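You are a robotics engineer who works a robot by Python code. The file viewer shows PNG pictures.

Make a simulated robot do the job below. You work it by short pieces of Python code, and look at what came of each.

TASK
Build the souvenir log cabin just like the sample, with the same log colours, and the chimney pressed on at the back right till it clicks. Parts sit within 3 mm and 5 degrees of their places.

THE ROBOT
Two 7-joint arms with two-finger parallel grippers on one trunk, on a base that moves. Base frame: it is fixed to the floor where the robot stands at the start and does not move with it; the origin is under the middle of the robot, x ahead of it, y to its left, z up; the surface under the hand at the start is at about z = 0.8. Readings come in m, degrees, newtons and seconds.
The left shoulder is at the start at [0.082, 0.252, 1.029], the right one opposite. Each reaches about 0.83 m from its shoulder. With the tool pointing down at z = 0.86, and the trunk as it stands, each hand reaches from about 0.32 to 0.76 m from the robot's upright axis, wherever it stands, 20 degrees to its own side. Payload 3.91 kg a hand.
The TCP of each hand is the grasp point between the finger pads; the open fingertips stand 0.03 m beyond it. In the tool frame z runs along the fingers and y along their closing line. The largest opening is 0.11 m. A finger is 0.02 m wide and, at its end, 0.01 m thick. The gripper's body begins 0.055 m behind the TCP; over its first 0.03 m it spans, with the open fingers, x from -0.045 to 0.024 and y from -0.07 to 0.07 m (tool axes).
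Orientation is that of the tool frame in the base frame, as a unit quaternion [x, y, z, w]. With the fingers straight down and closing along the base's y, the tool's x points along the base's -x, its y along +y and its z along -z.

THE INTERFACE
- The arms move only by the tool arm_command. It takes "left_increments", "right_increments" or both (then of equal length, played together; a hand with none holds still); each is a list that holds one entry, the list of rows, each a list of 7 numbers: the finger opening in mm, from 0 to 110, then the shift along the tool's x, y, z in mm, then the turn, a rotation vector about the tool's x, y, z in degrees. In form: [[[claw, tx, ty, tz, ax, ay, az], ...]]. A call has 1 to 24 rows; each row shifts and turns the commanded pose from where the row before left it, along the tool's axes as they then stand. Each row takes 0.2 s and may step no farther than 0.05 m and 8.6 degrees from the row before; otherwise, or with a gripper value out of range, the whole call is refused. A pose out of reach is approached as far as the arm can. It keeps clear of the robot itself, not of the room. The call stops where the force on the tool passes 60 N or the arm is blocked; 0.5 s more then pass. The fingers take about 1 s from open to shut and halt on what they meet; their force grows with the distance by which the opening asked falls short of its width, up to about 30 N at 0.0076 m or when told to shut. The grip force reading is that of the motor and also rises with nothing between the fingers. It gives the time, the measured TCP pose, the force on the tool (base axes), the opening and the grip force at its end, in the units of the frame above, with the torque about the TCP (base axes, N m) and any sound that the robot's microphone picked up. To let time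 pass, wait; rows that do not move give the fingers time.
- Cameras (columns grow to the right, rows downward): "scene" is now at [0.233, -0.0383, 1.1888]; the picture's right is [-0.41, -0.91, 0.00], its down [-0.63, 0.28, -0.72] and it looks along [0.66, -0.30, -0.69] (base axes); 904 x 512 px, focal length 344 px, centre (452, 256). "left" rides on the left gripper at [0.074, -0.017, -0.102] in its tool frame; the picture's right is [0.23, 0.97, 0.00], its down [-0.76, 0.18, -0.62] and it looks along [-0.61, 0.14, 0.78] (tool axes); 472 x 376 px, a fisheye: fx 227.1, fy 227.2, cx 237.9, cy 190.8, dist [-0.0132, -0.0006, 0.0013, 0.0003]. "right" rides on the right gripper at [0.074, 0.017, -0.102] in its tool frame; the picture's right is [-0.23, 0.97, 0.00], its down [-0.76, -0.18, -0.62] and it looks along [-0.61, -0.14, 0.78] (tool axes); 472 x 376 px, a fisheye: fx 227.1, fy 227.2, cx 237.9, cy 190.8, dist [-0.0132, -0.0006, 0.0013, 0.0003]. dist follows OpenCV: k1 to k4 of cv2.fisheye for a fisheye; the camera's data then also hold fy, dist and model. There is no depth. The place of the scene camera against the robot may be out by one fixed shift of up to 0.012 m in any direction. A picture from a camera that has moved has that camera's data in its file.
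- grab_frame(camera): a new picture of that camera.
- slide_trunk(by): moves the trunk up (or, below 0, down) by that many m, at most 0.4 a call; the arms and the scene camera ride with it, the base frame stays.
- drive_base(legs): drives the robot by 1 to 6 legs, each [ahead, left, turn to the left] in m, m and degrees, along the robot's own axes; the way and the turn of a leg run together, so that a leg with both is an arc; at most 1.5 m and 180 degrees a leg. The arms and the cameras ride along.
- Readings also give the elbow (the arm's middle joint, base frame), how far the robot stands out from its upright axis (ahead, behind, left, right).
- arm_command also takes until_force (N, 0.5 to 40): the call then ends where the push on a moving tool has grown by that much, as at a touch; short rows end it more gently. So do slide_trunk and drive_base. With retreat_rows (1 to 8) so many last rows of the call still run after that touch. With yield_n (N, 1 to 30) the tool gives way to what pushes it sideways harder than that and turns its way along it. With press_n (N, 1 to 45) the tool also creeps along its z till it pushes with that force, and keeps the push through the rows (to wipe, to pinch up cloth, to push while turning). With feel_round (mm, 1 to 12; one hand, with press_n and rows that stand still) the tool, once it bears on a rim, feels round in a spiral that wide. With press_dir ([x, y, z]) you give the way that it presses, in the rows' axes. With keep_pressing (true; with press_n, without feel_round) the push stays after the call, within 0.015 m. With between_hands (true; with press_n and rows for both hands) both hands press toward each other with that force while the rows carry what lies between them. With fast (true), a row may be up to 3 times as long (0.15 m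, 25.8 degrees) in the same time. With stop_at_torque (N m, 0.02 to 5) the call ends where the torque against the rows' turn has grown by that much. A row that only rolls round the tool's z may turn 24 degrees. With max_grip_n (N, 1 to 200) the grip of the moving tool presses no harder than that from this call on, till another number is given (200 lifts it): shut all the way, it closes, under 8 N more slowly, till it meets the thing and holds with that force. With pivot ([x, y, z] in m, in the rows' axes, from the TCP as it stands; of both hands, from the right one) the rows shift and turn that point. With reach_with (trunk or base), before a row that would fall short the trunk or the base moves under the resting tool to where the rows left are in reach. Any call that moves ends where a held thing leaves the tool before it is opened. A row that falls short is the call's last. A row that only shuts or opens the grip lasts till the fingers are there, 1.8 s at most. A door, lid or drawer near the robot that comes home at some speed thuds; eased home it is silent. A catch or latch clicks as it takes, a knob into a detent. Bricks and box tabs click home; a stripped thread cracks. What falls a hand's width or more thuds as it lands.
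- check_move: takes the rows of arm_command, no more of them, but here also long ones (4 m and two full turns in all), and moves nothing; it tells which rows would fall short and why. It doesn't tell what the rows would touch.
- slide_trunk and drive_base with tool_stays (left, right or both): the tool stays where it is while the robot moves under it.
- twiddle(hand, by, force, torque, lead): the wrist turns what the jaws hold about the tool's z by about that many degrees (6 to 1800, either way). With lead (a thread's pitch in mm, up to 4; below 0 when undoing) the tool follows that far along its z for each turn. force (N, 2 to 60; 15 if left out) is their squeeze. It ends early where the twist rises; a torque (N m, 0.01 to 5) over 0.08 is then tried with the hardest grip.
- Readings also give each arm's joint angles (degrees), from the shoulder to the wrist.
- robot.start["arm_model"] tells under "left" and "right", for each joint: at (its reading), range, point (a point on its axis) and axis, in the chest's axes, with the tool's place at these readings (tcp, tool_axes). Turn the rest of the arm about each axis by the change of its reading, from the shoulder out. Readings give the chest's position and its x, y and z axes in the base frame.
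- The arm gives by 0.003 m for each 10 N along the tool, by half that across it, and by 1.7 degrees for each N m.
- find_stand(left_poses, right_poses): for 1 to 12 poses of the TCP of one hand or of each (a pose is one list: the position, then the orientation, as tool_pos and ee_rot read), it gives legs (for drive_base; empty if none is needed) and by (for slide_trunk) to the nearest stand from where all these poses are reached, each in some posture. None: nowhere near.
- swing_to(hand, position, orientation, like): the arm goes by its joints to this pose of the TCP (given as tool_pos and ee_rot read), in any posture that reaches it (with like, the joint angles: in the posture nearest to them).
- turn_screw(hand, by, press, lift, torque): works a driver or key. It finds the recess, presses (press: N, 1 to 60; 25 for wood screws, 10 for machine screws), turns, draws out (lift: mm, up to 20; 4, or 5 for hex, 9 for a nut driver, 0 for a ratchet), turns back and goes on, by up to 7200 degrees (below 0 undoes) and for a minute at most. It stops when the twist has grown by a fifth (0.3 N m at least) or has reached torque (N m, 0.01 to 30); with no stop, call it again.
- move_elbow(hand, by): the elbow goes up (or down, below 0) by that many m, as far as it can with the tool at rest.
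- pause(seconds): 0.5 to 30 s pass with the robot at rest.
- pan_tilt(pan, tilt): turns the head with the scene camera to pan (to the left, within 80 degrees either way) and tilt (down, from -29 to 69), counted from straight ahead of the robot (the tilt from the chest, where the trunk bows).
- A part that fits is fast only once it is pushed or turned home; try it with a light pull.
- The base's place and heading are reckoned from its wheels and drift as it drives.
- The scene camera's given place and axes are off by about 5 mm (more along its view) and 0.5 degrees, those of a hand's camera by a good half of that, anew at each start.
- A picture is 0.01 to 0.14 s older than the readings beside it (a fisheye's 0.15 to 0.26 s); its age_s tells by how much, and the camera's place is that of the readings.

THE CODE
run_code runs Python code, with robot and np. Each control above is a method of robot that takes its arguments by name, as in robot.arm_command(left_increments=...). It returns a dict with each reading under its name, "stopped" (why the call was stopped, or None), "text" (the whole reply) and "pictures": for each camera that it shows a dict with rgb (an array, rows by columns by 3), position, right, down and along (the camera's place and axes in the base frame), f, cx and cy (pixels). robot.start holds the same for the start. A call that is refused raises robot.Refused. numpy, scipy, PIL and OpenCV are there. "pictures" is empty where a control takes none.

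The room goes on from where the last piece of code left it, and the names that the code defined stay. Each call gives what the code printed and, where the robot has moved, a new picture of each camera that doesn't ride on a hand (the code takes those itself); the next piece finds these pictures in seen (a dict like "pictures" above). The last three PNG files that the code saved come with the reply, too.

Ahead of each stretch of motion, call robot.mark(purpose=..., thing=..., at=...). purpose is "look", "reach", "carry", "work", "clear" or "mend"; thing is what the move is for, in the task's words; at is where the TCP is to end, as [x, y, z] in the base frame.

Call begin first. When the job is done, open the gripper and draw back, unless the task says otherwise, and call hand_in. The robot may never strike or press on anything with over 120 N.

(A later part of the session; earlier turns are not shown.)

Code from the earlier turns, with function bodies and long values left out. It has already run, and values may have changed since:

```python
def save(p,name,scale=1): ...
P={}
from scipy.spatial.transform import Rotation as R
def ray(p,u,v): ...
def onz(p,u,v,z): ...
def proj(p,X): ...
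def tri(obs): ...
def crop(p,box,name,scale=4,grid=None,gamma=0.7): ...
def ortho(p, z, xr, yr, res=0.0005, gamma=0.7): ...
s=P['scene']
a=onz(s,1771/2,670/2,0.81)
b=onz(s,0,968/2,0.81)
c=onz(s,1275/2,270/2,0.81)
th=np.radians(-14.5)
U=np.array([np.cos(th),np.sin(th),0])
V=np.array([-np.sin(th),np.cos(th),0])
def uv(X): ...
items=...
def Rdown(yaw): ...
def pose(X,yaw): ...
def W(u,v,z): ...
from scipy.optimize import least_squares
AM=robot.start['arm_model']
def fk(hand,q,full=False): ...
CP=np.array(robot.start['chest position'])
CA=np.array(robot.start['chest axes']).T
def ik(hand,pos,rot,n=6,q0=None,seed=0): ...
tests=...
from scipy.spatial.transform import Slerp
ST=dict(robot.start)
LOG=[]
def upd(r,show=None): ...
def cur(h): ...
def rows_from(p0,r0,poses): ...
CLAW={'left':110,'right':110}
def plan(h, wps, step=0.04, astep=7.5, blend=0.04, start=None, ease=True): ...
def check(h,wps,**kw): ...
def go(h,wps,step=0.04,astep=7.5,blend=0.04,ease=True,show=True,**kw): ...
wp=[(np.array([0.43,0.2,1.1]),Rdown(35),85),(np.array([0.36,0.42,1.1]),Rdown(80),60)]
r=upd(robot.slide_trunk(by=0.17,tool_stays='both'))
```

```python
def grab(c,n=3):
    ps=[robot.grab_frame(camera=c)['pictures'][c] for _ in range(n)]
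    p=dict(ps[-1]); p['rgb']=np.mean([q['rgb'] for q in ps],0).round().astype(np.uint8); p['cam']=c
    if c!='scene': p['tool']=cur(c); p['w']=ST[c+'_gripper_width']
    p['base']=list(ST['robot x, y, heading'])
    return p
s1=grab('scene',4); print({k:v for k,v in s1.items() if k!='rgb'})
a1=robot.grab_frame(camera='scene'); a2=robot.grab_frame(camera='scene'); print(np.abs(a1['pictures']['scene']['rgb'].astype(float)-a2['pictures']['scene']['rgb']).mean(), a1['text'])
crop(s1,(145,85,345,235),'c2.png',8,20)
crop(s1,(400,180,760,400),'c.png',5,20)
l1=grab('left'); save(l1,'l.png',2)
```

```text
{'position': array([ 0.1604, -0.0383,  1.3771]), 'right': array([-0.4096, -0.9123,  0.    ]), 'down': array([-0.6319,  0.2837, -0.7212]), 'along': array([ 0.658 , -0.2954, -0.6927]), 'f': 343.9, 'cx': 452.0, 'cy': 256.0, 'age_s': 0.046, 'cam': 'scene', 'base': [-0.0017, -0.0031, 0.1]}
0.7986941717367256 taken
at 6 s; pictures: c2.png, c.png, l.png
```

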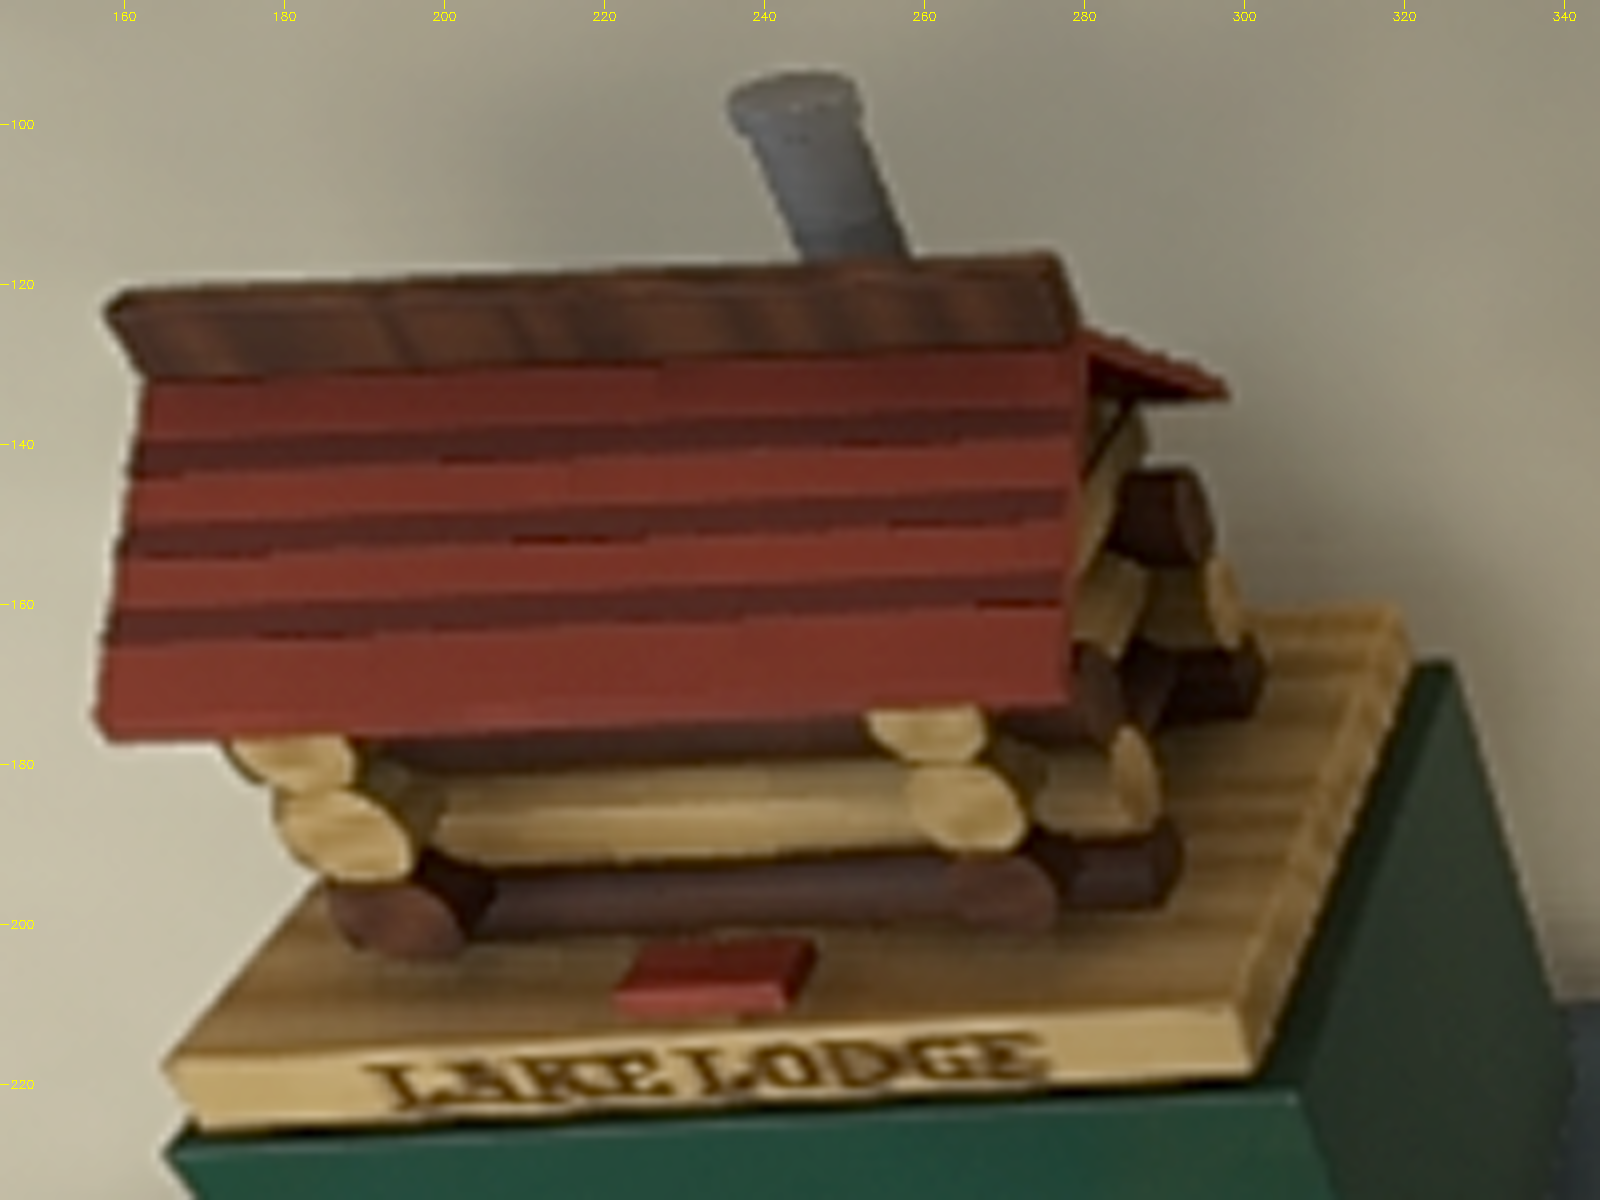

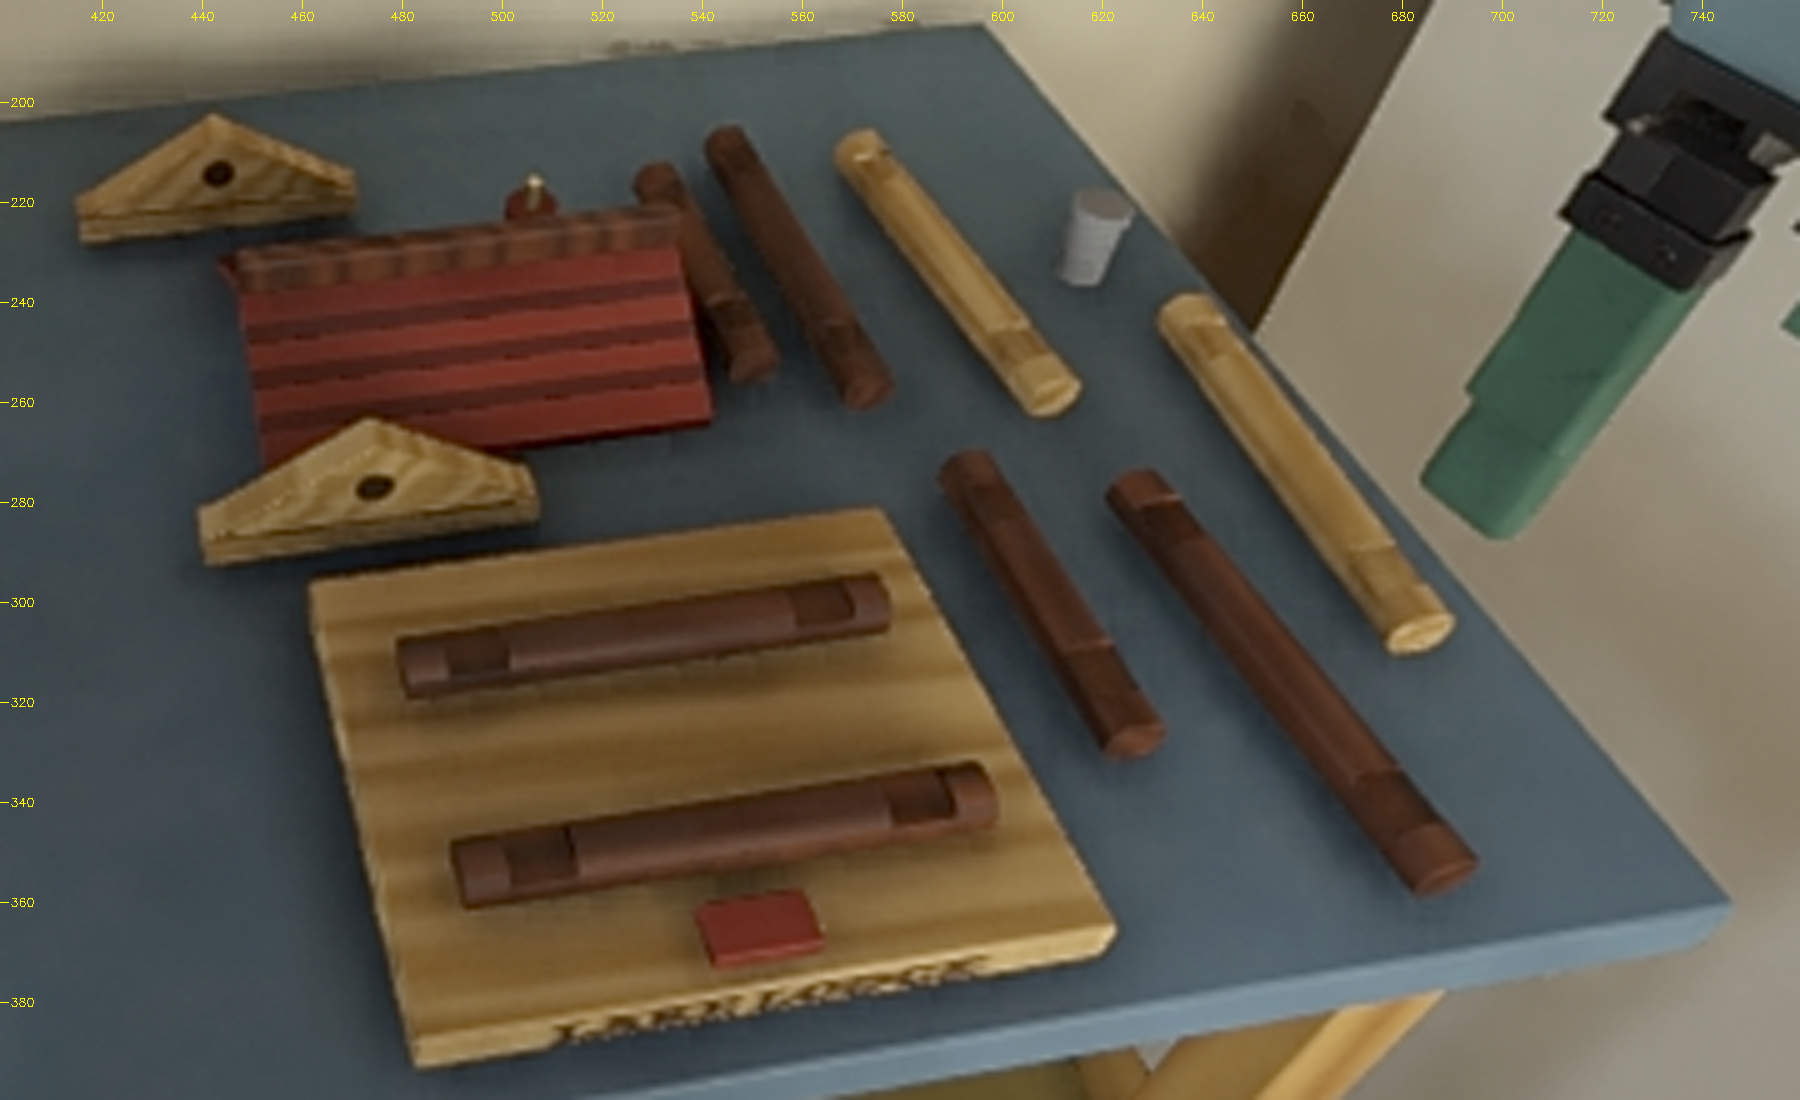

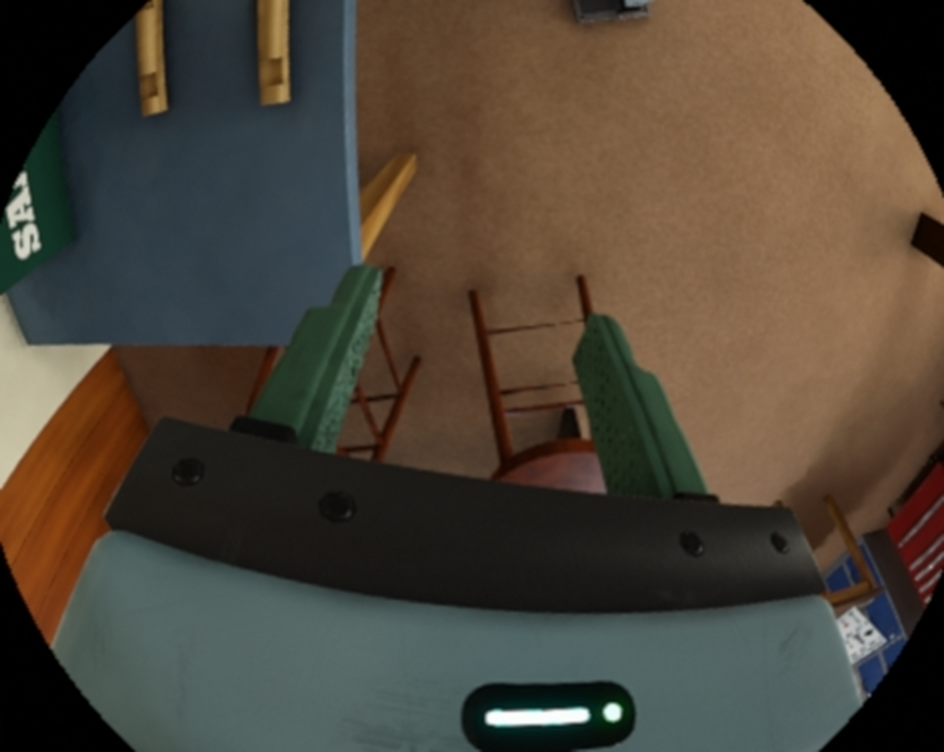

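```python
s0=s
crop(s0,(95,275,305,425),'c.png',8,10)
crop(s0,(495,240,695,345),'c2.png',9,10,gamma=0.5)
crop(s0,(410,140,600,260),'c3.png',9,10,gamma=0.6)
```

```text
at 6 s; pictures: c.png, c2.png, c3.png
```

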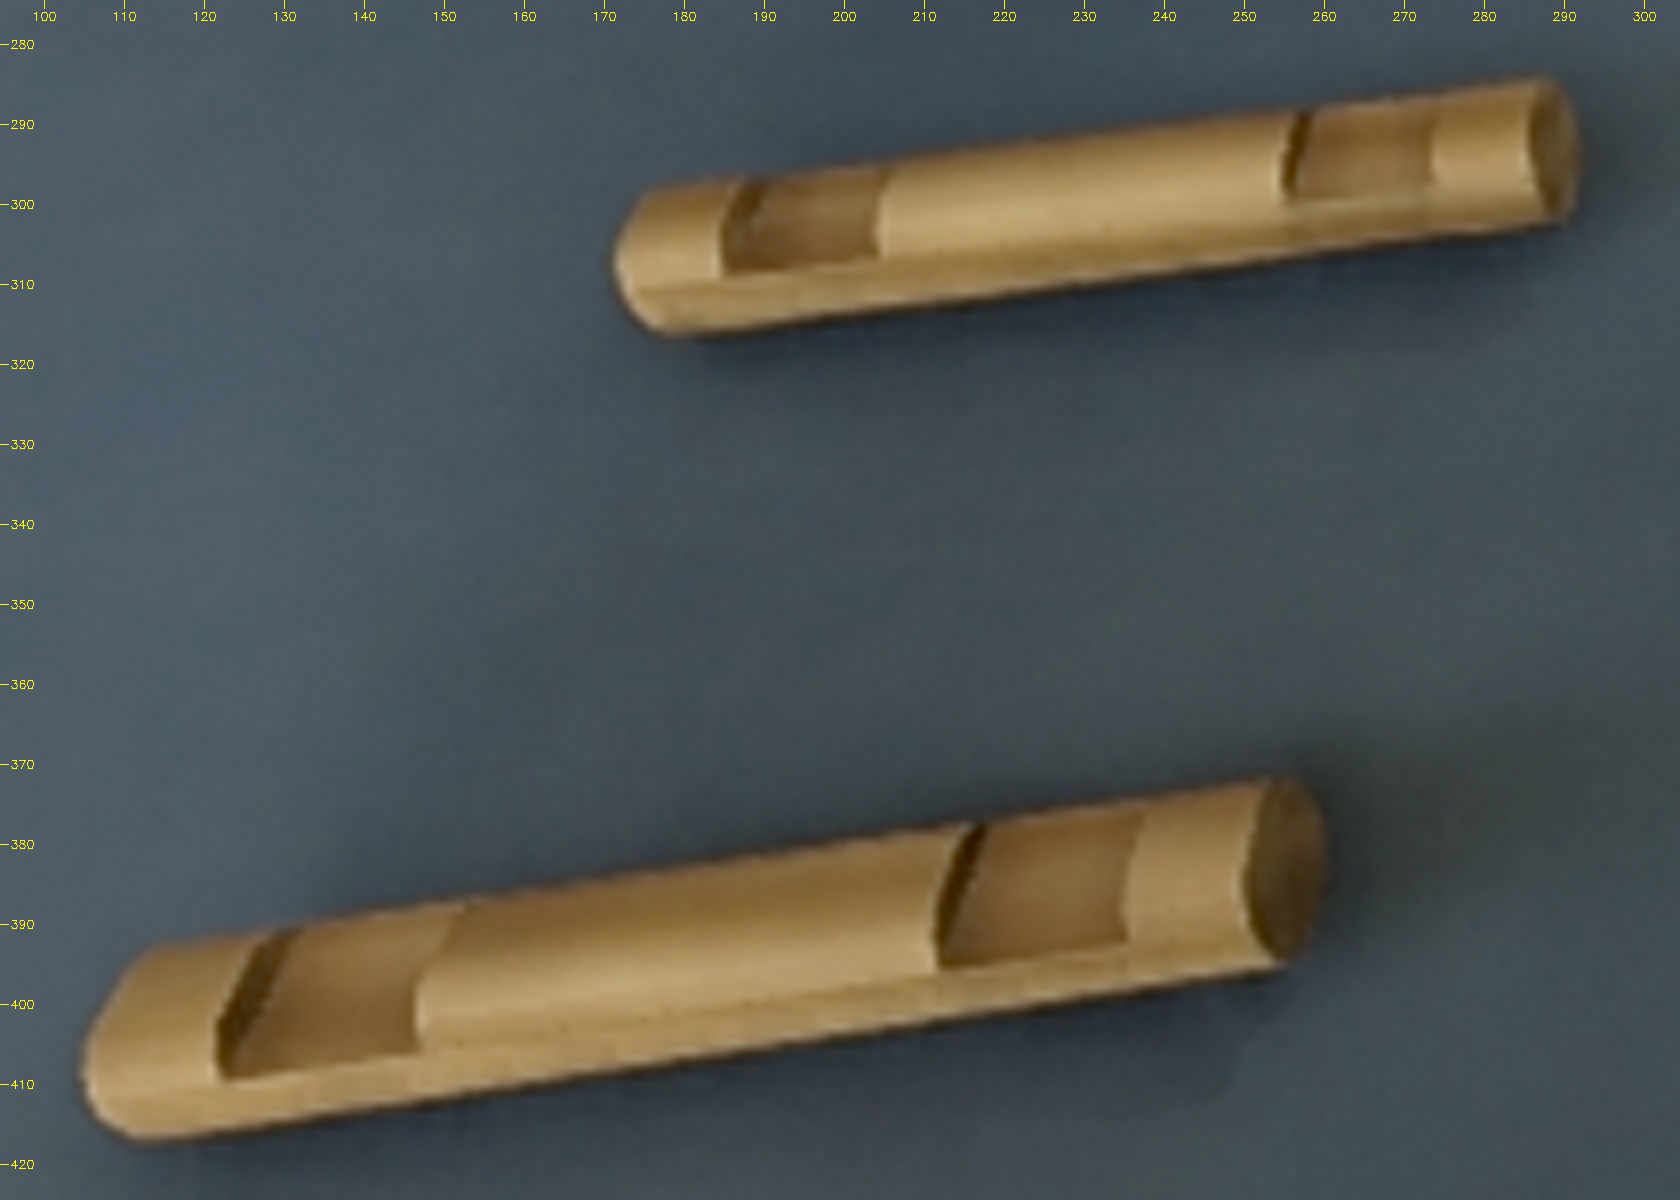

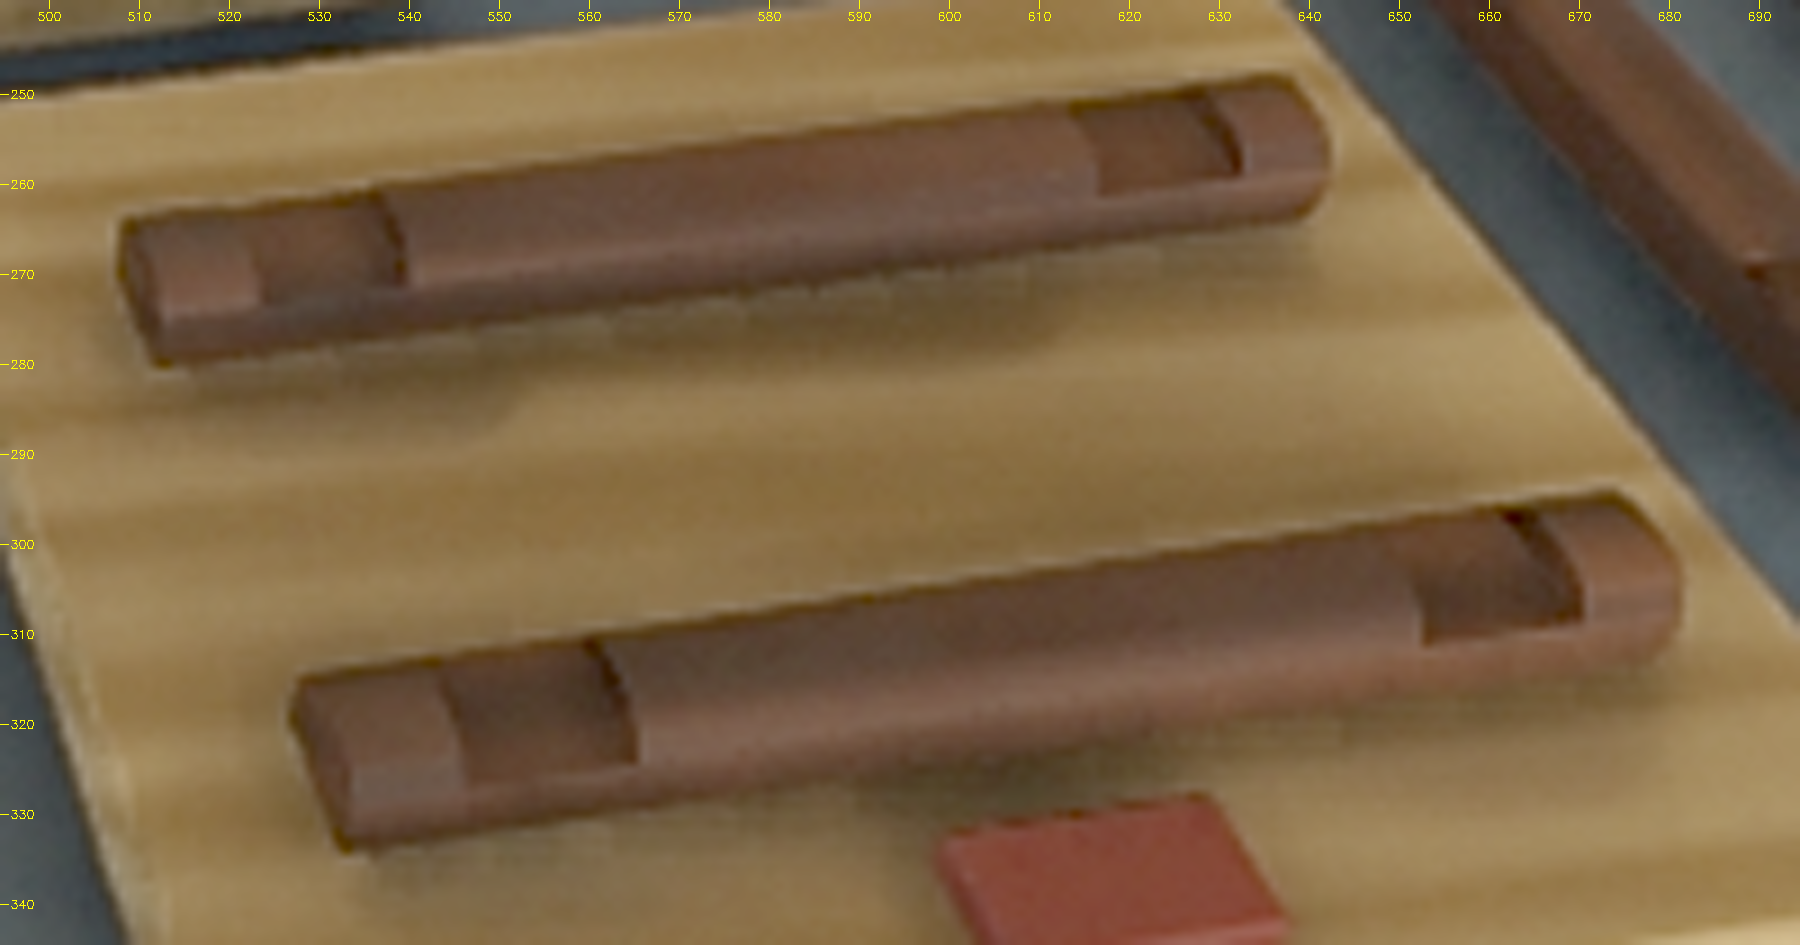

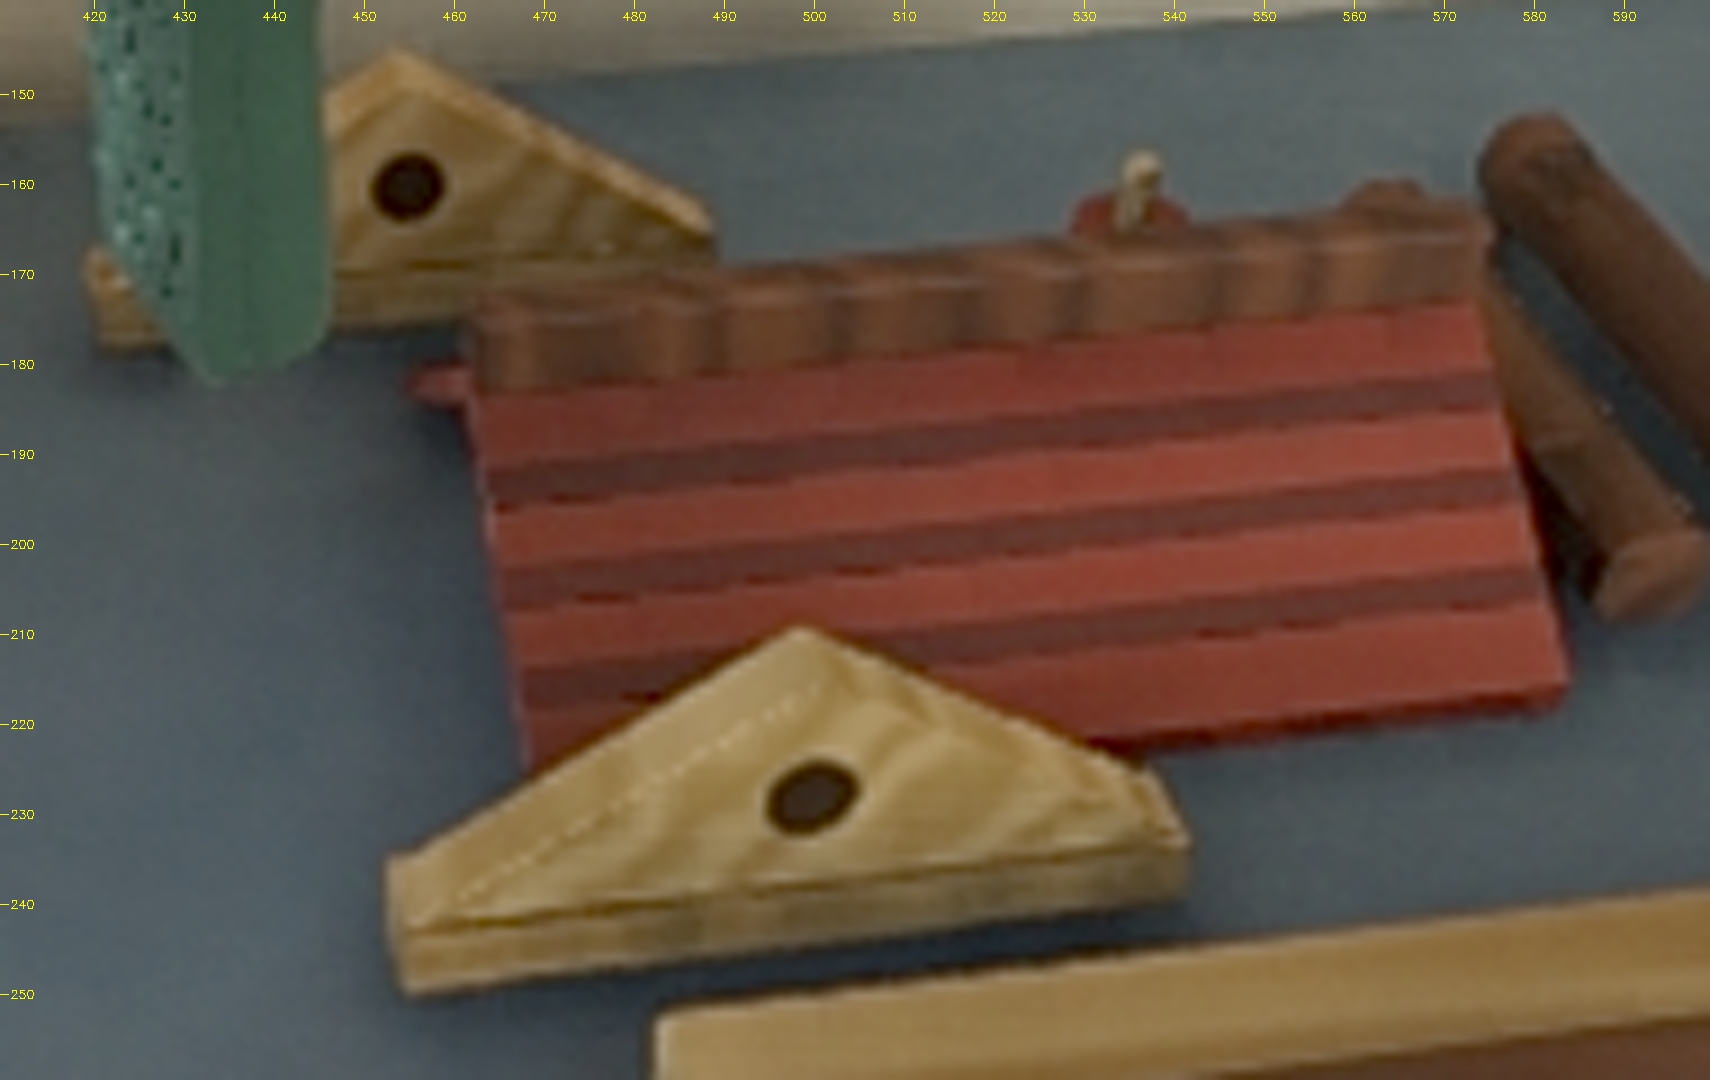

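```python
src=r'''
import numpy as np, cv2
from scipy.spatial.transform import Rotation as R
from scipy.optimize import least_squares
from scipy.ndimage import map_coordinates
from PIL import Image
# all parameters in dict G (m, rad)
def section(r,lo,hi,n=7):
    a=np.linspace(np.arcsin(np.clip(lo/r,-1,1)),np.arcsin(np.clip(hi/r,-1,1)),n)
    A=np.stack([r*np.cos(a),r*np.sin(a)],1)
    return np.r_[A,A[::-1]*[-1,1]]
def prism(poly,x0,x1,ax=0):
    e=np.roll(poly,-1,0)-poly; n=np.stack([e[:,1],-e[:,0]],1); ln=np.linalg.norm(n,axis=1); ok=ln>1e-9
    n=n[ok]/ln[ok,None]; d=(n*poly[ok]).sum(1)
    N=np.r_[np.c_[np.zeros(len(n)),n],[[1,0,0],[-1,0,0]]]; D=np.r_[d,x1,-x0]
    if ax==2: N=N[:,[1,2,0]]
    return N,D
def rect(y0,y1,z0,z1): return np.array([[y1,z0],[y1,z1],[y0,z1],[y0,z0]])
def line(a,b,n,m=0.5):
    a=np.array(a,float);b=np.array(b,float);t=(np.arange(n)+m)/(n-1+2*m)
    d=(b-a)/max(np.linalg.norm(b-a),1e-12)
    return np.c_[a+t[:,None]*(b-a),np.tile(d,(n,1))]
def arc(x,r,lo,hi,n):
    a0,a1=np.arcsin(np.clip(lo/r,-1,1)),np.arcsin(np.clip(hi/r,-1,1)); a=a0+(np.arange(n)+.5)/n*(a1-a0)
    A=np.stack([np.full(n,x),r*np.cos(a),r*np.sin(a),0*a,-np.sin(a),np.cos(a)],1)
    return np.r_[A,A*[1,-1,1,1,-1,1]]
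def sil(c,r,lo,hi):
    S=section(r,lo,hi,24); d=S-c; u=-c/np.linalg.norm(c)
    an=np.arctan2(u[0]*d[:,1]-u[1]*d[:,0],d@u); return S[an.argmin()],S[an.argmax()]
def log_model(G,kind,c,solid):
    r,hf,hn,w=G['r'],G['hf'],G['hn'],G['w']
    L,a=(G['Ll'],G['al']) if kind in('long','sill') else (G['Ls'],G['as'])
    segs=[(-L/2,-a-w/2,3),(-a+w/2,a-w/2,18 if kind in('long','sill') else 10),(a+w/2,L/2,3)]
    gab=kind=='gable'; top=G['ghb'] if gab else hf; ntop=top if gab else hn
    if solid:
        o=[prism(section(r,-hn,ntop),-L/2,L/2)]+[prism(section(r,-hf,top),x0,x1) for x0,x1,_ in segs]
        if gab:
            b,H,t=G['gb'],G['gH'],G['gt']; n=np.array([H-top,b]);n/=np.linalg.norm(n)
            o.append((np.array([[0,1,0],[0,-1,0],[0,0,-1],[n[0],0,n[1]],[-n[0],0,n[1]]]),np.array([t,t,-top,n[1]*H,n[1]*H])))
        return o
    E=[]; yf=np.sqrt(max(r*r-hf*hf,1e-10)); yn=np.sqrt(r*r-hn*hn); yt=np.sqrt(max(r*r-top*top,1e-10))
    for s in (-1,1):
        x=s*L/2; E+=[arc(x,r,-hf,top,6),line((x,-yt,top),(x,yt,top),4),line((x,-yf,-hf),(x,yf,-hf),4)]
        if not gab:
            for x in (s*a-w/2,s*a+w/2): E+=[arc(x,r,hn,hf,2),line((x,-yf,hf),(x,yf,hf),4),line((x,-yn,hn),(x,yn,hn),3,1.5)]
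            for y in (-yn,yn): E.append(line((s*a-w/2,y,hn),(s*a+w/2,y,hn),4,1))
    for S in sil(c[1:],r,-hf,top):
        for x0,x1,n in segs: E.append(line((x0,*S),(x1,*S),n))
    if gab:
        b,H,t=G['gb'],G['gH'],G['gt']
        for y in (-t,t):
            for s in (-1,1): E.append(line((s*b,y,top),(0,y,H),12))
            an=np.arange(12)*np.pi/6; q=G['gwr']
            E.append(np.stack([q*np.cos(an),0*an+y*1.03,G['gwz']+q*np.sin(an),-np.sin(an),0*an,np.cos(an)],1))
    return np.concatenate(E)
def boxedges(x0,x1,y0,y1,z0,z1,nx,ny,nz,bottom=True):
    E=[]
    for z in ((z0,z1) if bottom else (z1,)):
        for y in (y0,y1): E.append(line((x0,y,z),(x1,y,z),nx))
        for x in (x0,x1): E.append(line((x,y0,z),(x,y1,z),ny))
    if nz:
        for x in (x0,x1):
            for y in (y0,y1): E.append(line((x,y,z0),(x,y,z1),nz))
    return E
def circ(x,y,z,r,n):
    a=np.arange(n)*2*np.pi/n; return np.stack([x+r*np.cos(a),y+r*np.sin(a),0*a+z,-np.sin(a),np.cos(a),0*a],1)
def cylsil(x,y,z0,z1,r,c,n):
    d=c[:2]-[x,y]; D=np.linalg.norm(d); a=np.arctan2(d[1],d[0]); b=np.arccos(min(r/D,1))
    return [line((x+r*np.cos(a+s*b),y+r*np.sin(a+s*b),z0),(x+r*np.cos(a+s*b),y+r*np.sin(a+s*b),z1),n) for s in (-1,1)]
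def cyl(x,y,z0,z1,r): return prism(circ(x,y,0,r,20)[:,:2],z0,z1,2)
def model(G,kind,c=None,solid=False):
    if kind in('long','short','sill','gable'): return log_model(G,kind,c,solid)
    if kind=='plate':
        b=(G['pu0'],G['pu1'],-G['pv'],G['pv'],-G['pt'],0); d=(G['du0'],G['du1'],-G['dv'],G['dv'],0,G['dt'])
        if solid: return [prism(rect(*q[2:]),q[0],q[1]) for q in (b,d)]
        return np.concatenate(boxedges(*b,24,28,2)+boxedges(*d,4,6,0))
    if kind=='roof':
        L,e,ze,za,t,hb,zb=G['rL'],G['re'],G['rze'],G['rza'],G['rt'],G['rhb'],G['rzb']
        n=np.array([za-ze,e]);n/=np.linalg.norm(n); lo=np.array([e,ze])-n*t; zr=za-(za-ze)*hb/e
        px,py,pz,pr,qz,qr=G['px'],G['py'],G['pz'],G['pr'],G['qz'],G['qr']
        if solid:
            A=np.array([lo,[e,ze],[0,za],[0,za-t/n[1]]])
            return [prism(A,-L,L),prism((A*[-1,1])[::-1],-L,L),prism(rect(-hb,hb,zr-0.003,zb),-L,L),cyl(px,py,za-(za-ze)*(abs(py)+pr)/e,pz,pr),cyl(px,py,pz,qz,qr)]
        E=boxedges(-L,L,-hb,hb,zr,zb,24,3,3)
        for s in(-1,1):
            E+=[line((-L,s*e,ze),(L,s*e,ze),24),line((-L,s*lo[0],lo[1]),(L,s*lo[0],lo[1]),24)]
            for x in(-L,L): E+=[line((x,s*hb,zr),(x,s*e,ze),14),line((x,0,za-t/n[1]),(x,s*lo[0],lo[1]),14)]
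        E+=[circ(px,py,pz,pr,20),circ(px,py,qz,qr,8)]+cylsil(px,py,pz,qz,qr,c,4)
        return np.concatenate(E)
    if kind=='chim':
        r,h,R2,h2=G['cr'],G['ch'],G['cR'],G['ch2']
        if solid: return [cyl(0,0,0,h2,r),cyl(0,0,h2,h,R2)]
        return np.concatenate([circ(0,0,0,r,24),circ(0,0,h,R2,24)]+cylsil(0,0,0,h2,r,c,10))
def RZ(a): c,s=np.cos(a),np.sin(a); return np.array([[c,-s,0],[s,c,0],[0,0,1.]])
def rv(v): return cv2.Rodrigues(np.array(v,float))[0]
def g3(G,n,ks='xyz'): return np.array([G.get(n+'.'+k,0.) for k in ks])
def stand(G,k):
    # maps reported (odometry) coordinates of stand k to the world
    n='st%s'%k; M=RZ(G.get(n+'.c',0.)); p=np.array([0.45,-0.33,0]); return M,p-M@p+g3(G,n)
def camera(G,p):
    A=np.array([p['right'],p['down'],p['along']]).T; n=p['cam']
    pos=np.array(p['position'])+A@g3(G,n); A=A@rv(g3(G,n,'abc'))
    if n=='scene': pos=pos+RZ(np.radians(p['base'][2]))@g3(G,'shift')
    v=p.get('id')
    if v: pos=pos+g3(G,v); A=rv(g3(G,v,'abc'))@A
    M,t=stand(G,p['st']); pos=M@pos+t; A=M@A
    q=dict(p); q.update(position=pos,right=A[:,0],down=A[:,1],along=A[:,2])
    if n=='scene': q['cx']=p['cx']-.5; q['cy']=p['cy']-.5
    k=1+G.get(n+'.f',0.); q['f']=p['f']*k
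    if 'fy' in p: q['fy']=p['fy']*k
    return q
OBJ={}
def opose(G,name,p=None):
    o=OBJ[name]; t=g3(G,name); M=RZ(G.get(name+'.c',0.))@rv([G.get(name+'.a',0.),G.get(name+'.b',0.),0])
    par=o['par']
    if par=='table':
        z={'long':G['hf'],'short':G['hf'],'gable':G['hf'],'plate':G['pt']}.get(o['kind'],0)
        return M,t+[0,0,G['zt']+z]
    if par=='tool':
        Ms,ts=stand(G,p['st']); tp,tr=p['tools'][o['hand']]; T=tr.as_matrix(); F=np.diag([1.,-1,-1])
        Mw=T@F@M; tw=tp+T@t; v=p.get('id')
        if v and p['cam']==o['hand']:
            A=np.array([p['right'],p['down'],p['along']]).T; c=np.array(p['position'])+A@g3(G,p['cam']); Q=rv(g3(G,v,'abc')); tw=c+g3(G,v)+Q@(tw-c); Mw=Q@Mw
        return Ms@Mw,Ms@tw+ts
    Mp,tp=opose(G,par,p); t0,a0=o['at'](G)
    return Mp@RZ(a0)@M,tp+Mp@(np.array(t0)+t)
def proj(p,X):
    X=np.atleast_2d(X)-np.array(p['position'])
    x=X@np.array(p['right']); y=X@np.array(p['down']); z=X@np.array(p['along'])
    if p.get('model')=='fisheye':
        r=np.hypot(x,y); th=np.arctan2(r,z); k=p['dist']; t2=np.minimum(th*th,3)
        s=th*(1+t2*(k[0]+t2*(k[1]+t2*(k[2]+t2*k[3]))))/np.maximum(r,1e-9)
        return np.stack([p['cx']+p['f']*x*s,p['cy']+p['fy']*y*s],1)
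    z=np.maximum(z,1e-3)
    return np.stack([p['cx']+p['f']*x/z,p['cy']+p['f']*y/z],1)
def wedges(G,name,q,E=None):
    M,t=opose(G,name,q)
    if E is None: E=model(G,OBJ[name]['kind'],M.T@(q['position']-t))
    return E[:,:3]@M.T+t,E[:,3:]@M.T,E
def visible(G,q,X,eps=0.00025):
    vis=np.ones(len(X),bool)
    for n in q['objs']:
        M,t=opose(G,n,q); Y=(X-t)@M; c=M.T@(q['position']-t); d=c-Y
        for N,D in model(G,OBJ[n]['kind'],solid=True):
            num=D-eps-Y@N.T; den=d@N.T; den[np.abs(den)<1e-12]=1e-12; tt=num/den
            t1=np.where(den>0,tt,1).min(1); t0=np.where(den<0,tt,0).max(1)
            vis&=~(np.minimum(t1,1)>np.maximum(t0,0))
    return vis
def prep(p):
    if 'img' in p: return
    f=p['rgb'].astype(np.float32)/255
    p['img']=cv2.GaussianBlur(f,(0,0),0.6)*255
    b=cv2.GaussianBlur(f,(0,0),1)*255
    m=((b[...,1]>1.22*b[...,0])&(b[...,1]>1.08*b[...,2])&(b[...,1]>14)).astype(np.uint8)
    if p['cam']!='scene':
        poly={'left':[(0,376),(20,330),(42,240),(55,208),(68,194),(100,203),(160,221),(230,233),(330,243),(400,246),(416,292),(440,376)],'right':[(40,376),(62,288),(80,240),(150,240),(240,228),(330,212),(372,203),(402,193),(424,212),(434,262),(472,330),(472,376)]}[p['cam']]
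        cv2.fillPoly(m,[np.array(poly)],1); Y,X=np.mgrid[:376,:472]; m[np.hypot(X-p['cx'],Y-p['cy'])>243]=1
    for poly in p.get('block',[]): cv2.fillPoly(m,[np.array(poly)],1)
    m=cv2.dilate(m,np.ones((7,7),np.uint8)); m[:3]=1;m[-3:]=1;m[:,:3]=1;m[:,-3:]=1
    p['mask']=m
def vis_edges(G,p):
    prep(p); q=camera(G,p); out=[]
    W_=[wedges(G,n,q) for n in p['objs']]; vis=visible(G,q,np.concatenate([w[0] for w in W_])); k=0; H,Wd=p['mask'].shape
    for n,(X,T,E) in zip(p['objs'],W_):
        v=vis[k:k+len(X)]; k+=len(X); u=proj(q,X); d=proj(q,X+T*1e-4)-u; ln=np.linalg.norm(d,axis=1)
        nn=np.stack([-d[:,1],d[:,0]],1)/np.maximum(ln,1e-12)[:,None]
        ui=np.clip(u.round(),0,[Wd-1,H-1]).astype(int); v=v&(p['mask'][ui[:,1],ui[:,0]]==0)
        out.append((n,np.where(v)[0],u[v],nn[v],E))
    return out
def match(G,p,rng,use=None,thr=4.,sep=2.0):
    ve=vis_edges(G,p); out=[]
    U_=np.concatenate([e[2] for e in ve]); N_=np.concatenate([e[3] for e in ve])
    for n,idx,u,nn,E in ve:
        if (use is not None and n not in use) or n in p.get('skip',()) or len(idx)==0: continue
        s=np.arange(-rng-.5,rng+.51,.25); pts=u[:,None,:]+s[None,:,None]*nn[:,None,:]
        I=np.stack([map_coordinates(p['img'][...,c],[pts[...,1],pts[...,0]],order=1,mode='nearest') for c in range(3)],-1)
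        g=np.linalg.norm(I[:,4:]-I[:,:-4],axis=2); s=s[2:-2]
        pk=np.zeros_like(g,bool); pk[:,1:-1]=(g[:,1:-1]>=g[:,:-2])&(g[:,1:-1]>g[:,2:])
        sc=np.where(pk,g*np.exp(-.5*(s/(0.8*rng))**2),0); j=np.clip(sc.argmax(1),1,len(s)-2); i=np.arange(len(j))
        a,b,c=g[i,j-1],g[i,j],g[i,j+1]; off=s[j]+.25*.5*(a-c)/np.minimum(a-2*b+c,-1e-6)
        ok=(sc.max(1)>0)&(b>thr); w=np.clip(b/20,0.2,1)
        # edges with a close parallel neighbour are unsure
        d=U_[None]-u[:,None]; dn=np.abs((d*nn[:,None]).sum(2)); dt=np.abs(d[...,0]*nn[:,None,1]-d[...,1]*nn[:,None,0])
        near=((dn>0.5)&(dn<sep)&(dt<4)&(np.abs(nn@N_.T)>0.96)).any(1); w=np.where(near,w*0.3,w)
        if ok.any(): out.append((n,idx[ok],(u+off[:,None]*nn)[ok],nn[ok],w[ok]*p.get('wt',1.),E[idx[ok]]))
    return out
def fit(G,views,free,rngs=(4,3,2,1.5),use=None,prior=None,verbose=True):
    # free: dict name->sigma ; prior: dict name->mean (else the start value)
    names=list(free); sg=np.array([free[n] for n in names]); mu=np.array([(prior or {}).get(n,G.get(n,0.)) for n in names])
    shape=[n for n in names if '.' not in n]
    def anc(n):
        o=[n]
        while OBJ[o[-1]]['par'] in OBJ: o.append(OBJ[o[-1]]['par'])
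        return o
    def res(p,m,q,sh):
        n,idx,tu,nn,w,E=m
        X=wedges(G,n,q)[0][idx] if sh else wedges(G,n,q,E)[0]
        return ((proj(q,X)-tu)*nn).sum(1)
    for rng in rngs:
        Js=[];rs=[];ws=[];tags=[]
        for p in views:
            ms=match(G,p,rng,use); q0=camera(G,p)
            r0=[res(p,m,q0,False) for m in ms]; J=[np.zeros((len(r),len(names))) for r in r0]
            for k,n in enumerate(names):
                b=n.split('.')[0]; camp=b in(p['cam'],p.get('id'),'st%s'%p['st']) or (b=='shift' and p['cam']=='scene')
                sel=[i for i,m in enumerate(ms) if camp or n in shape or b in anc(m[0])]
                if not sel: continue
                old=G.get(n,0.); G[n]=old+1e-6; q=camera(G,p) if camp else q0
                for i in sel: J[i][:,k]=np.clip((res(p,ms[i],q,n in shape)-r0[i])/1e-6,-2e4,2e4)
                G[n]=old
            Js+=J;rs+=r0;ws+=[m[4] for m in ms];tags+=[(p.get('id'),m[0],len(m[1])) for m in ms]
        J=np.concatenate(Js);r=np.concatenate(rs);w=np.concatenate(ws); x=np.array([G.get(n,0.) for n in names]); dx=np.zeros(len(x))
        for it in range(12):
            e=r+J@dx; c=max(0.5,rng*0.6*0.75**it); ww=w/(1+(e/c)**2)/0.8**2
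            H=J.T@(J*ww[:,None])+np.diag(1/sg**2); dx=np.linalg.solve(H,-J.T@(ww*r)-(x-mu)/sg**2)
        for n,v in zip(names,x+dx): G[n]=float(v)
    sd=np.sqrt(np.diag(np.linalg.inv(H))); e=r+J@dx
    if verbose:
        k=0;d={}
        for v,n,c in tags: d.setdefault(v,[]).append(e[k:k+c]); k+=c
        print('med|e|',{v:(round(float(np.median(np.abs(np.concatenate(x)))),2),sum(map(len,x))) for v,x in d.items()})
        print('; '.join('%s %.2f(%.2f)'%((n,np.degrees(G[n]),np.degrees(s_)) if n[-2:] in('.a','.b','.c') else (n,G[n]*1e3,s_*1e3)) for n,s_ in zip(names,sd) if verbose is True or n.split('.')[0] in verbose))
    return dict(zip(names,sd))
def overlay(G,p,name,box=None,scale=4,gamma=0.6):
    ve=vis_edges(G,p); H,Wd=p['mask'].shape; x0,y0,x1,y1=box or (0,0,Wd,H if p['cam']=='scene' else 260)
    im=(255*(p['rgb'][y0:y1,x0:x1]/255.)**gamma).astype(np.uint8); im=cv2.resize(im,None,fx=scale,fy=scale,interpolation=cv2.INTER_CUBIC)
    for n,idx,u,nn,E in ve:
        col=(255,60,255) if OBJ[n]['par']=='tool' else (0,255,255)
        for a,b in zip(u,nn):
            c=(a-[x0,y0]+.5)*scale-.5; t=np.array([b[1],-b[0]])*2
            cv2.line(im,tuple(((c-t)*16).astype(int).tolist()),tuple(((c+t)*16).astype(int).tolist()),col,1,cv2.LINE_AA,4)
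    Image.fromarray(im).save(name)
'''
exec(src)
G=dict(r=0.013,hf=0.011,hn=0.0055,w=0.028,Ll=0.198,al=0.07,Ls=0.146,ghb=0.008,gb=0.07,gH=0.05,gt=0.009,gwr=0.008,gwz=0.025,zt=0.81,
 pu0=-0.11,pu1=0.09,pv=0.125,pt=0.018,du0=-0.092,du1=-0.068,dv=0.02,dt=0.006,
 rL=0.1,re=0.085,rze=0.004,rza=0.058,rt=0.005,rhb=0.007,rzb=0.074,px=-0.05,py=-0.04,pz=0.055,pr=0.014,qz=0.07,qr=0.004,cr=0.013,ch=0.05,cR=0.015,ch2=0.045)
G['as']=0.045
for p,i in((s0,'s0'),(s1,'s1')): p.update(cam='scene',st=0,id=i,base=[-0.0017,-0.0031,0.1])
l0=P['left'];r0=P['right']; l0.update(cam='left',st=0,id='l0'); r0.update(cam='right',st=0,id='r0'); l1.update(st=0,id='l1')
def t2(a,b): 
    X,e=tri([(camera(G,s0),*a),(camera(G,s1),*b)]); return X
c0=lambda x,y:(400+x/4-.5,110+y/4-.5); c1=lambda x,y:(400+x/5-.5,180+y/5-.5)
pairs={'plFR':((1275,917),(1115,927)),'plBR':((932,500),(880,508)),'plBL':((333,572),(312,582)),'plFLb':((485,1075),(418,1067)),'tabBR':((950,98),(985,25)),'peg':((547,192),(535,180)),'chimtop':((1118,224),(1102,205)),'g1w':((401,474),(375,487)),'g2w':((221,203),(218,174)),'roofFR':((737,425),(711,415)),'ridgeL':((251,258),(238,256)),'ridgeR':((701,218),(679,211)),'ll1n':((1529,620),(1421,633)),'ll2n':((1087,404),(1053,394))}
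for k,(a,b) in pairs.items(): X=t2(c0(*a),c1(*b)); print(k,X,uv(X))
```

```text
plFR [ 0.3133 -0.4368  0.819 ] [ 0.4126 -0.3445  0.819 ]
plBR [ 0.5056 -0.4877  0.821 ] [ 0.6116 -0.3456  0.821 ]
plBL [ 0.5791 -0.2496  0.8085] [ 0.6231 -0.0967  0.8085]
plFLb [ 0.3816 -0.1984  0.7863] [ 0.4191 -0.0965  0.7863]
tabBR [ 0.8088 -0.8142  0.8058] [ 0.9869 -0.5858  0.8058]
peg [ 0.7191 -0.4355  0.8669] [ 0.8053 -0.2415  0.8669]
chimtop [ 0.6077 -0.6988  0.8466] [ 0.7633 -0.5244  0.8466]
g1w [ 0.5958 -0.2873  0.8344] [ 0.6488 -0.129   0.8344]
g2w [ 0.8219 -0.3107  0.8383] [ 0.8735 -0.095   0.8383]
roofFR [ 0.5954 -0.4668  0.8042] [ 0.6933 -0.3028  0.8042]
ridgeL [ 0.729  -0.2823  0.8631] [ 0.7765 -0.0908  0.8631]
ridgeR [ 0.6679 -0.4849  0.8682] [ 0.7681 -0.3022  0.8682]
ll1n [ 0.3637 -0.6513  0.814 ] [ 0.5152 -0.5395  0.814 ]
ll2n [ 0.5365 -0.6176  0.8102] [ 0.674  -0.4636  0.8102]
at 6 s; pictures: none, as the robot has not moved
```

```python
G['zt']=0.801
q1=camera(G,s1)
def setlog(n,kind,a,b,z=0.812):
    A=onz(q1,*a,z);B=onz(q1,*b,z); C=(A+B)/2; OBJ[n]=dict(kind=kind,par='table')
    G[n+'.x'],G[n+'.y'],G[n+'.c']=C[0],C[1],np.arctan2((B-A)[1],(B-A)[0]); print(n,uv(C),np.linalg.norm(B-A).round(3),np.degrees(G[n+'.c']).round(1))
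setlog('ds1','short',c1(1136,738),c1(963,470)); setlog('dl1','long',c1(1444,873),c1(1135,490)); setlog('ll1','long',c1(1421,633),c1(1187,314))
setlog('ll2','long',c1(1053,394),c1(857,149)); setlog('dl2','long',c1(868,387),c1(724,144)); setlog('ds2','short',c1(754,362),c1(655,181))
setlog('ls1','short',(300,397.5),(205,413)); setlog('ls2','short',(317.5,330),(238,340))
setlog('g1','gable',c1(533,492),c1(205,537)); setlog('g2','gable',c1(354,194),c1(80,221))
OBJ['plate']=dict(kind='plate',par='table'); X=(onz(q1,*c1(645,632),0.826)+onz(q1,*c1(724,832),0.826))/2; print(uv(X))
G.update({'plate.x':X[0],'plate.y':X[1],'plate.c':th,'zs':0.0055})
OBJ['sf']=dict(kind='sill',par='plate',at=lambda G:((-G['as'],0,G['zs']),np.pi/2))
OBJ['sb']=dict(kind='sill',par='plate',at=lambda G:((G['as'],0,G['zs']),np.pi/2))
OBJ['roof']=dict(kind='roof',par='table'); X=W(0.777,-0.196,0); G.update({'roof.x':X[0],'roof.y':X[1],'roof.c':th+np.pi/2,'rL':0.106,'rzb':0.066,'rza':0.052,'px':-0.045,'py':-0.03,'qz':0.067,'pz':0.054})
OBJ['chim']=dict(kind='chim',par='table'); G.update({'chim.x':0.6077,'chim.y':-0.6988,'ch':0.046,'ch2':0.041})
ALL=['plate','sf','sb','ds1','ds2','dl1','dl2','ll1','ll2','ls1','ls2','g1','g2','roof','chim']
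for p in(s0,s1,l0,r0,l1): p['objs']=list(ALL)
def fp(names,s=0.01,a=0.1): 
    d={}
    for n in names:
        d[n+'.x']=s;d[n+'.y']=s
        if n not in OBJ or OBJ[n]['kind']!='chim': d[n+'.c']=a
    return d
TAB=[n for n in ALL if n not in('sf','sb')]
SH=['r','hf','hn','w','Ll','al','Ls','as','zs','ghb','gb','gH','gt','gwr','gwz','pu0','pu1','pv','pt','du0','du1','dv','dt','rL','re','rze','rza','rhb','rzb','px','py','pz','pr','qz','cr','ch','cR']
import time;t=time.time()
fit(G,[s0,s1],{**fp(TAB),'zt':0.005,**{k:0.002 for k in SH}},rngs=(5,4,3,2,1.5));print(time.time()-t)
overlay(G,s0,'c.png',(400,110,850,400),4)
overlay(G,s0,'c2.png',(95,275,305,425),6)
```

```text
ds1 [ 0.5615 -0.3982  0.812 ] 0.145 -14.2
dl1 [ 0.5128 -0.4731  0.812 ] 0.194 -11.3
ll1 [ 0.6154 -0.5484  0.812 ] 0.198 -18.5
ll2 [ 0.7718 -0.4567  0.812 ] 0.198 -11.4
dl2 [ 0.7898 -0.3795  0.812 ] 0.196 -15.2
ds2 [ 0.7896 -0.3317  0.812 ] 0.144 -14.7
ls1 [0.4517 0.2825 0.812 ] 0.147 75.7
ls2 [0.5844 0.2677 0.812 ] 0.146 74.6
g1 [ 0.6529 -0.1296  0.812 ] 0.148 76.1
g2 [ 0.8788 -0.0962  0.812 ] 0.147 74.9
[ 0.5146 -0.2204  0.826 ]
med|e| {'s0': (0.27, 1591), 's1': (0.27, 1779)}
plate.x 441.28(0.32); plate.y -339.73(0.40); plate.c -14.67(0.07); ds1.x 442.45(0.34); ds1.y -524.63(0.45); ds1.c -14.96(0.25); ds2.x 679.98(0.65); ds2.y -517.23(0.55); ds2.c -14.77(0.37); dl1.x 377.45(0.24); dl1.y -585.10(0.46); dl1.c -11.43(0.18); dl2.x 667.80(0.59); dl2.y -563.59(0.50); dl2.c -15.53(0.20); ll1.x 458.19(0.30); ll1.y -684.02(0.52); ll1.c -18.29(0.18); ll2.x 631.73(0.44); ll2.y -634.24(0.51); ll2.c -11.53(0.20); ls1.x 508.05(0.27); ls1.y 159.90(0.24); ls1.c 75.44(0.16); ls2.x 632.09(0.38); ls2.y 112.37(0.23); ls2.c 75.64(0.23); g1.x 599.77(0.41); g1.y -286.52(0.36); g1.c 76.10(0.33); g2.x 829.32(0.68); g2.y -312.91(0.41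); g2.c 75.95(0.69); roof.x 696.89(0.99); roof.y -382.28(0.73); roof.c 76.00(0.24); chim.x 606.83(0.67); chim.y -703.57(1.00); zt 801.15(0.39); r 12.56(0.06); hf 11.70(0.18); hn 6.17(0.16); w 24.79(0.23); Ll 199.01(0.35); al 71.27(0.18); Ls 146.07(0.32); as 45.48(0.12); zs 5.97(0.42); ghb 7.43(0.82); gb 70.52(1.30); gH 50.95(0.49); gt 8.75(0.29); gwr 8.58(0.30); gwz 25.87(0.56); pu0 -109.36(0.33); pu1 99.24(0.49); pv 126.19(0.29); pt 20.19(0.67); du0 -90.75(0.48); du1 -71.04(0.66); dv 20.27(0.38); dt 5.43(0.68); rL 107.20(0.36); re 79.73(0.49); rze 4.32(1.01); rza 51.50(0.90); rhb 5.39(0.40); rzb 67.17(0.82); px -44.72(0.79); py -30.54(1.47); pz 53.86(1.13); pr 12.97(0.62); qz 67.88(1.05); cr 10.10(0.32); ch 45.13(0.67); cR 13.99(0.54)
4.401576042175293
at 6 s; pictures: c.png, c2.png
```

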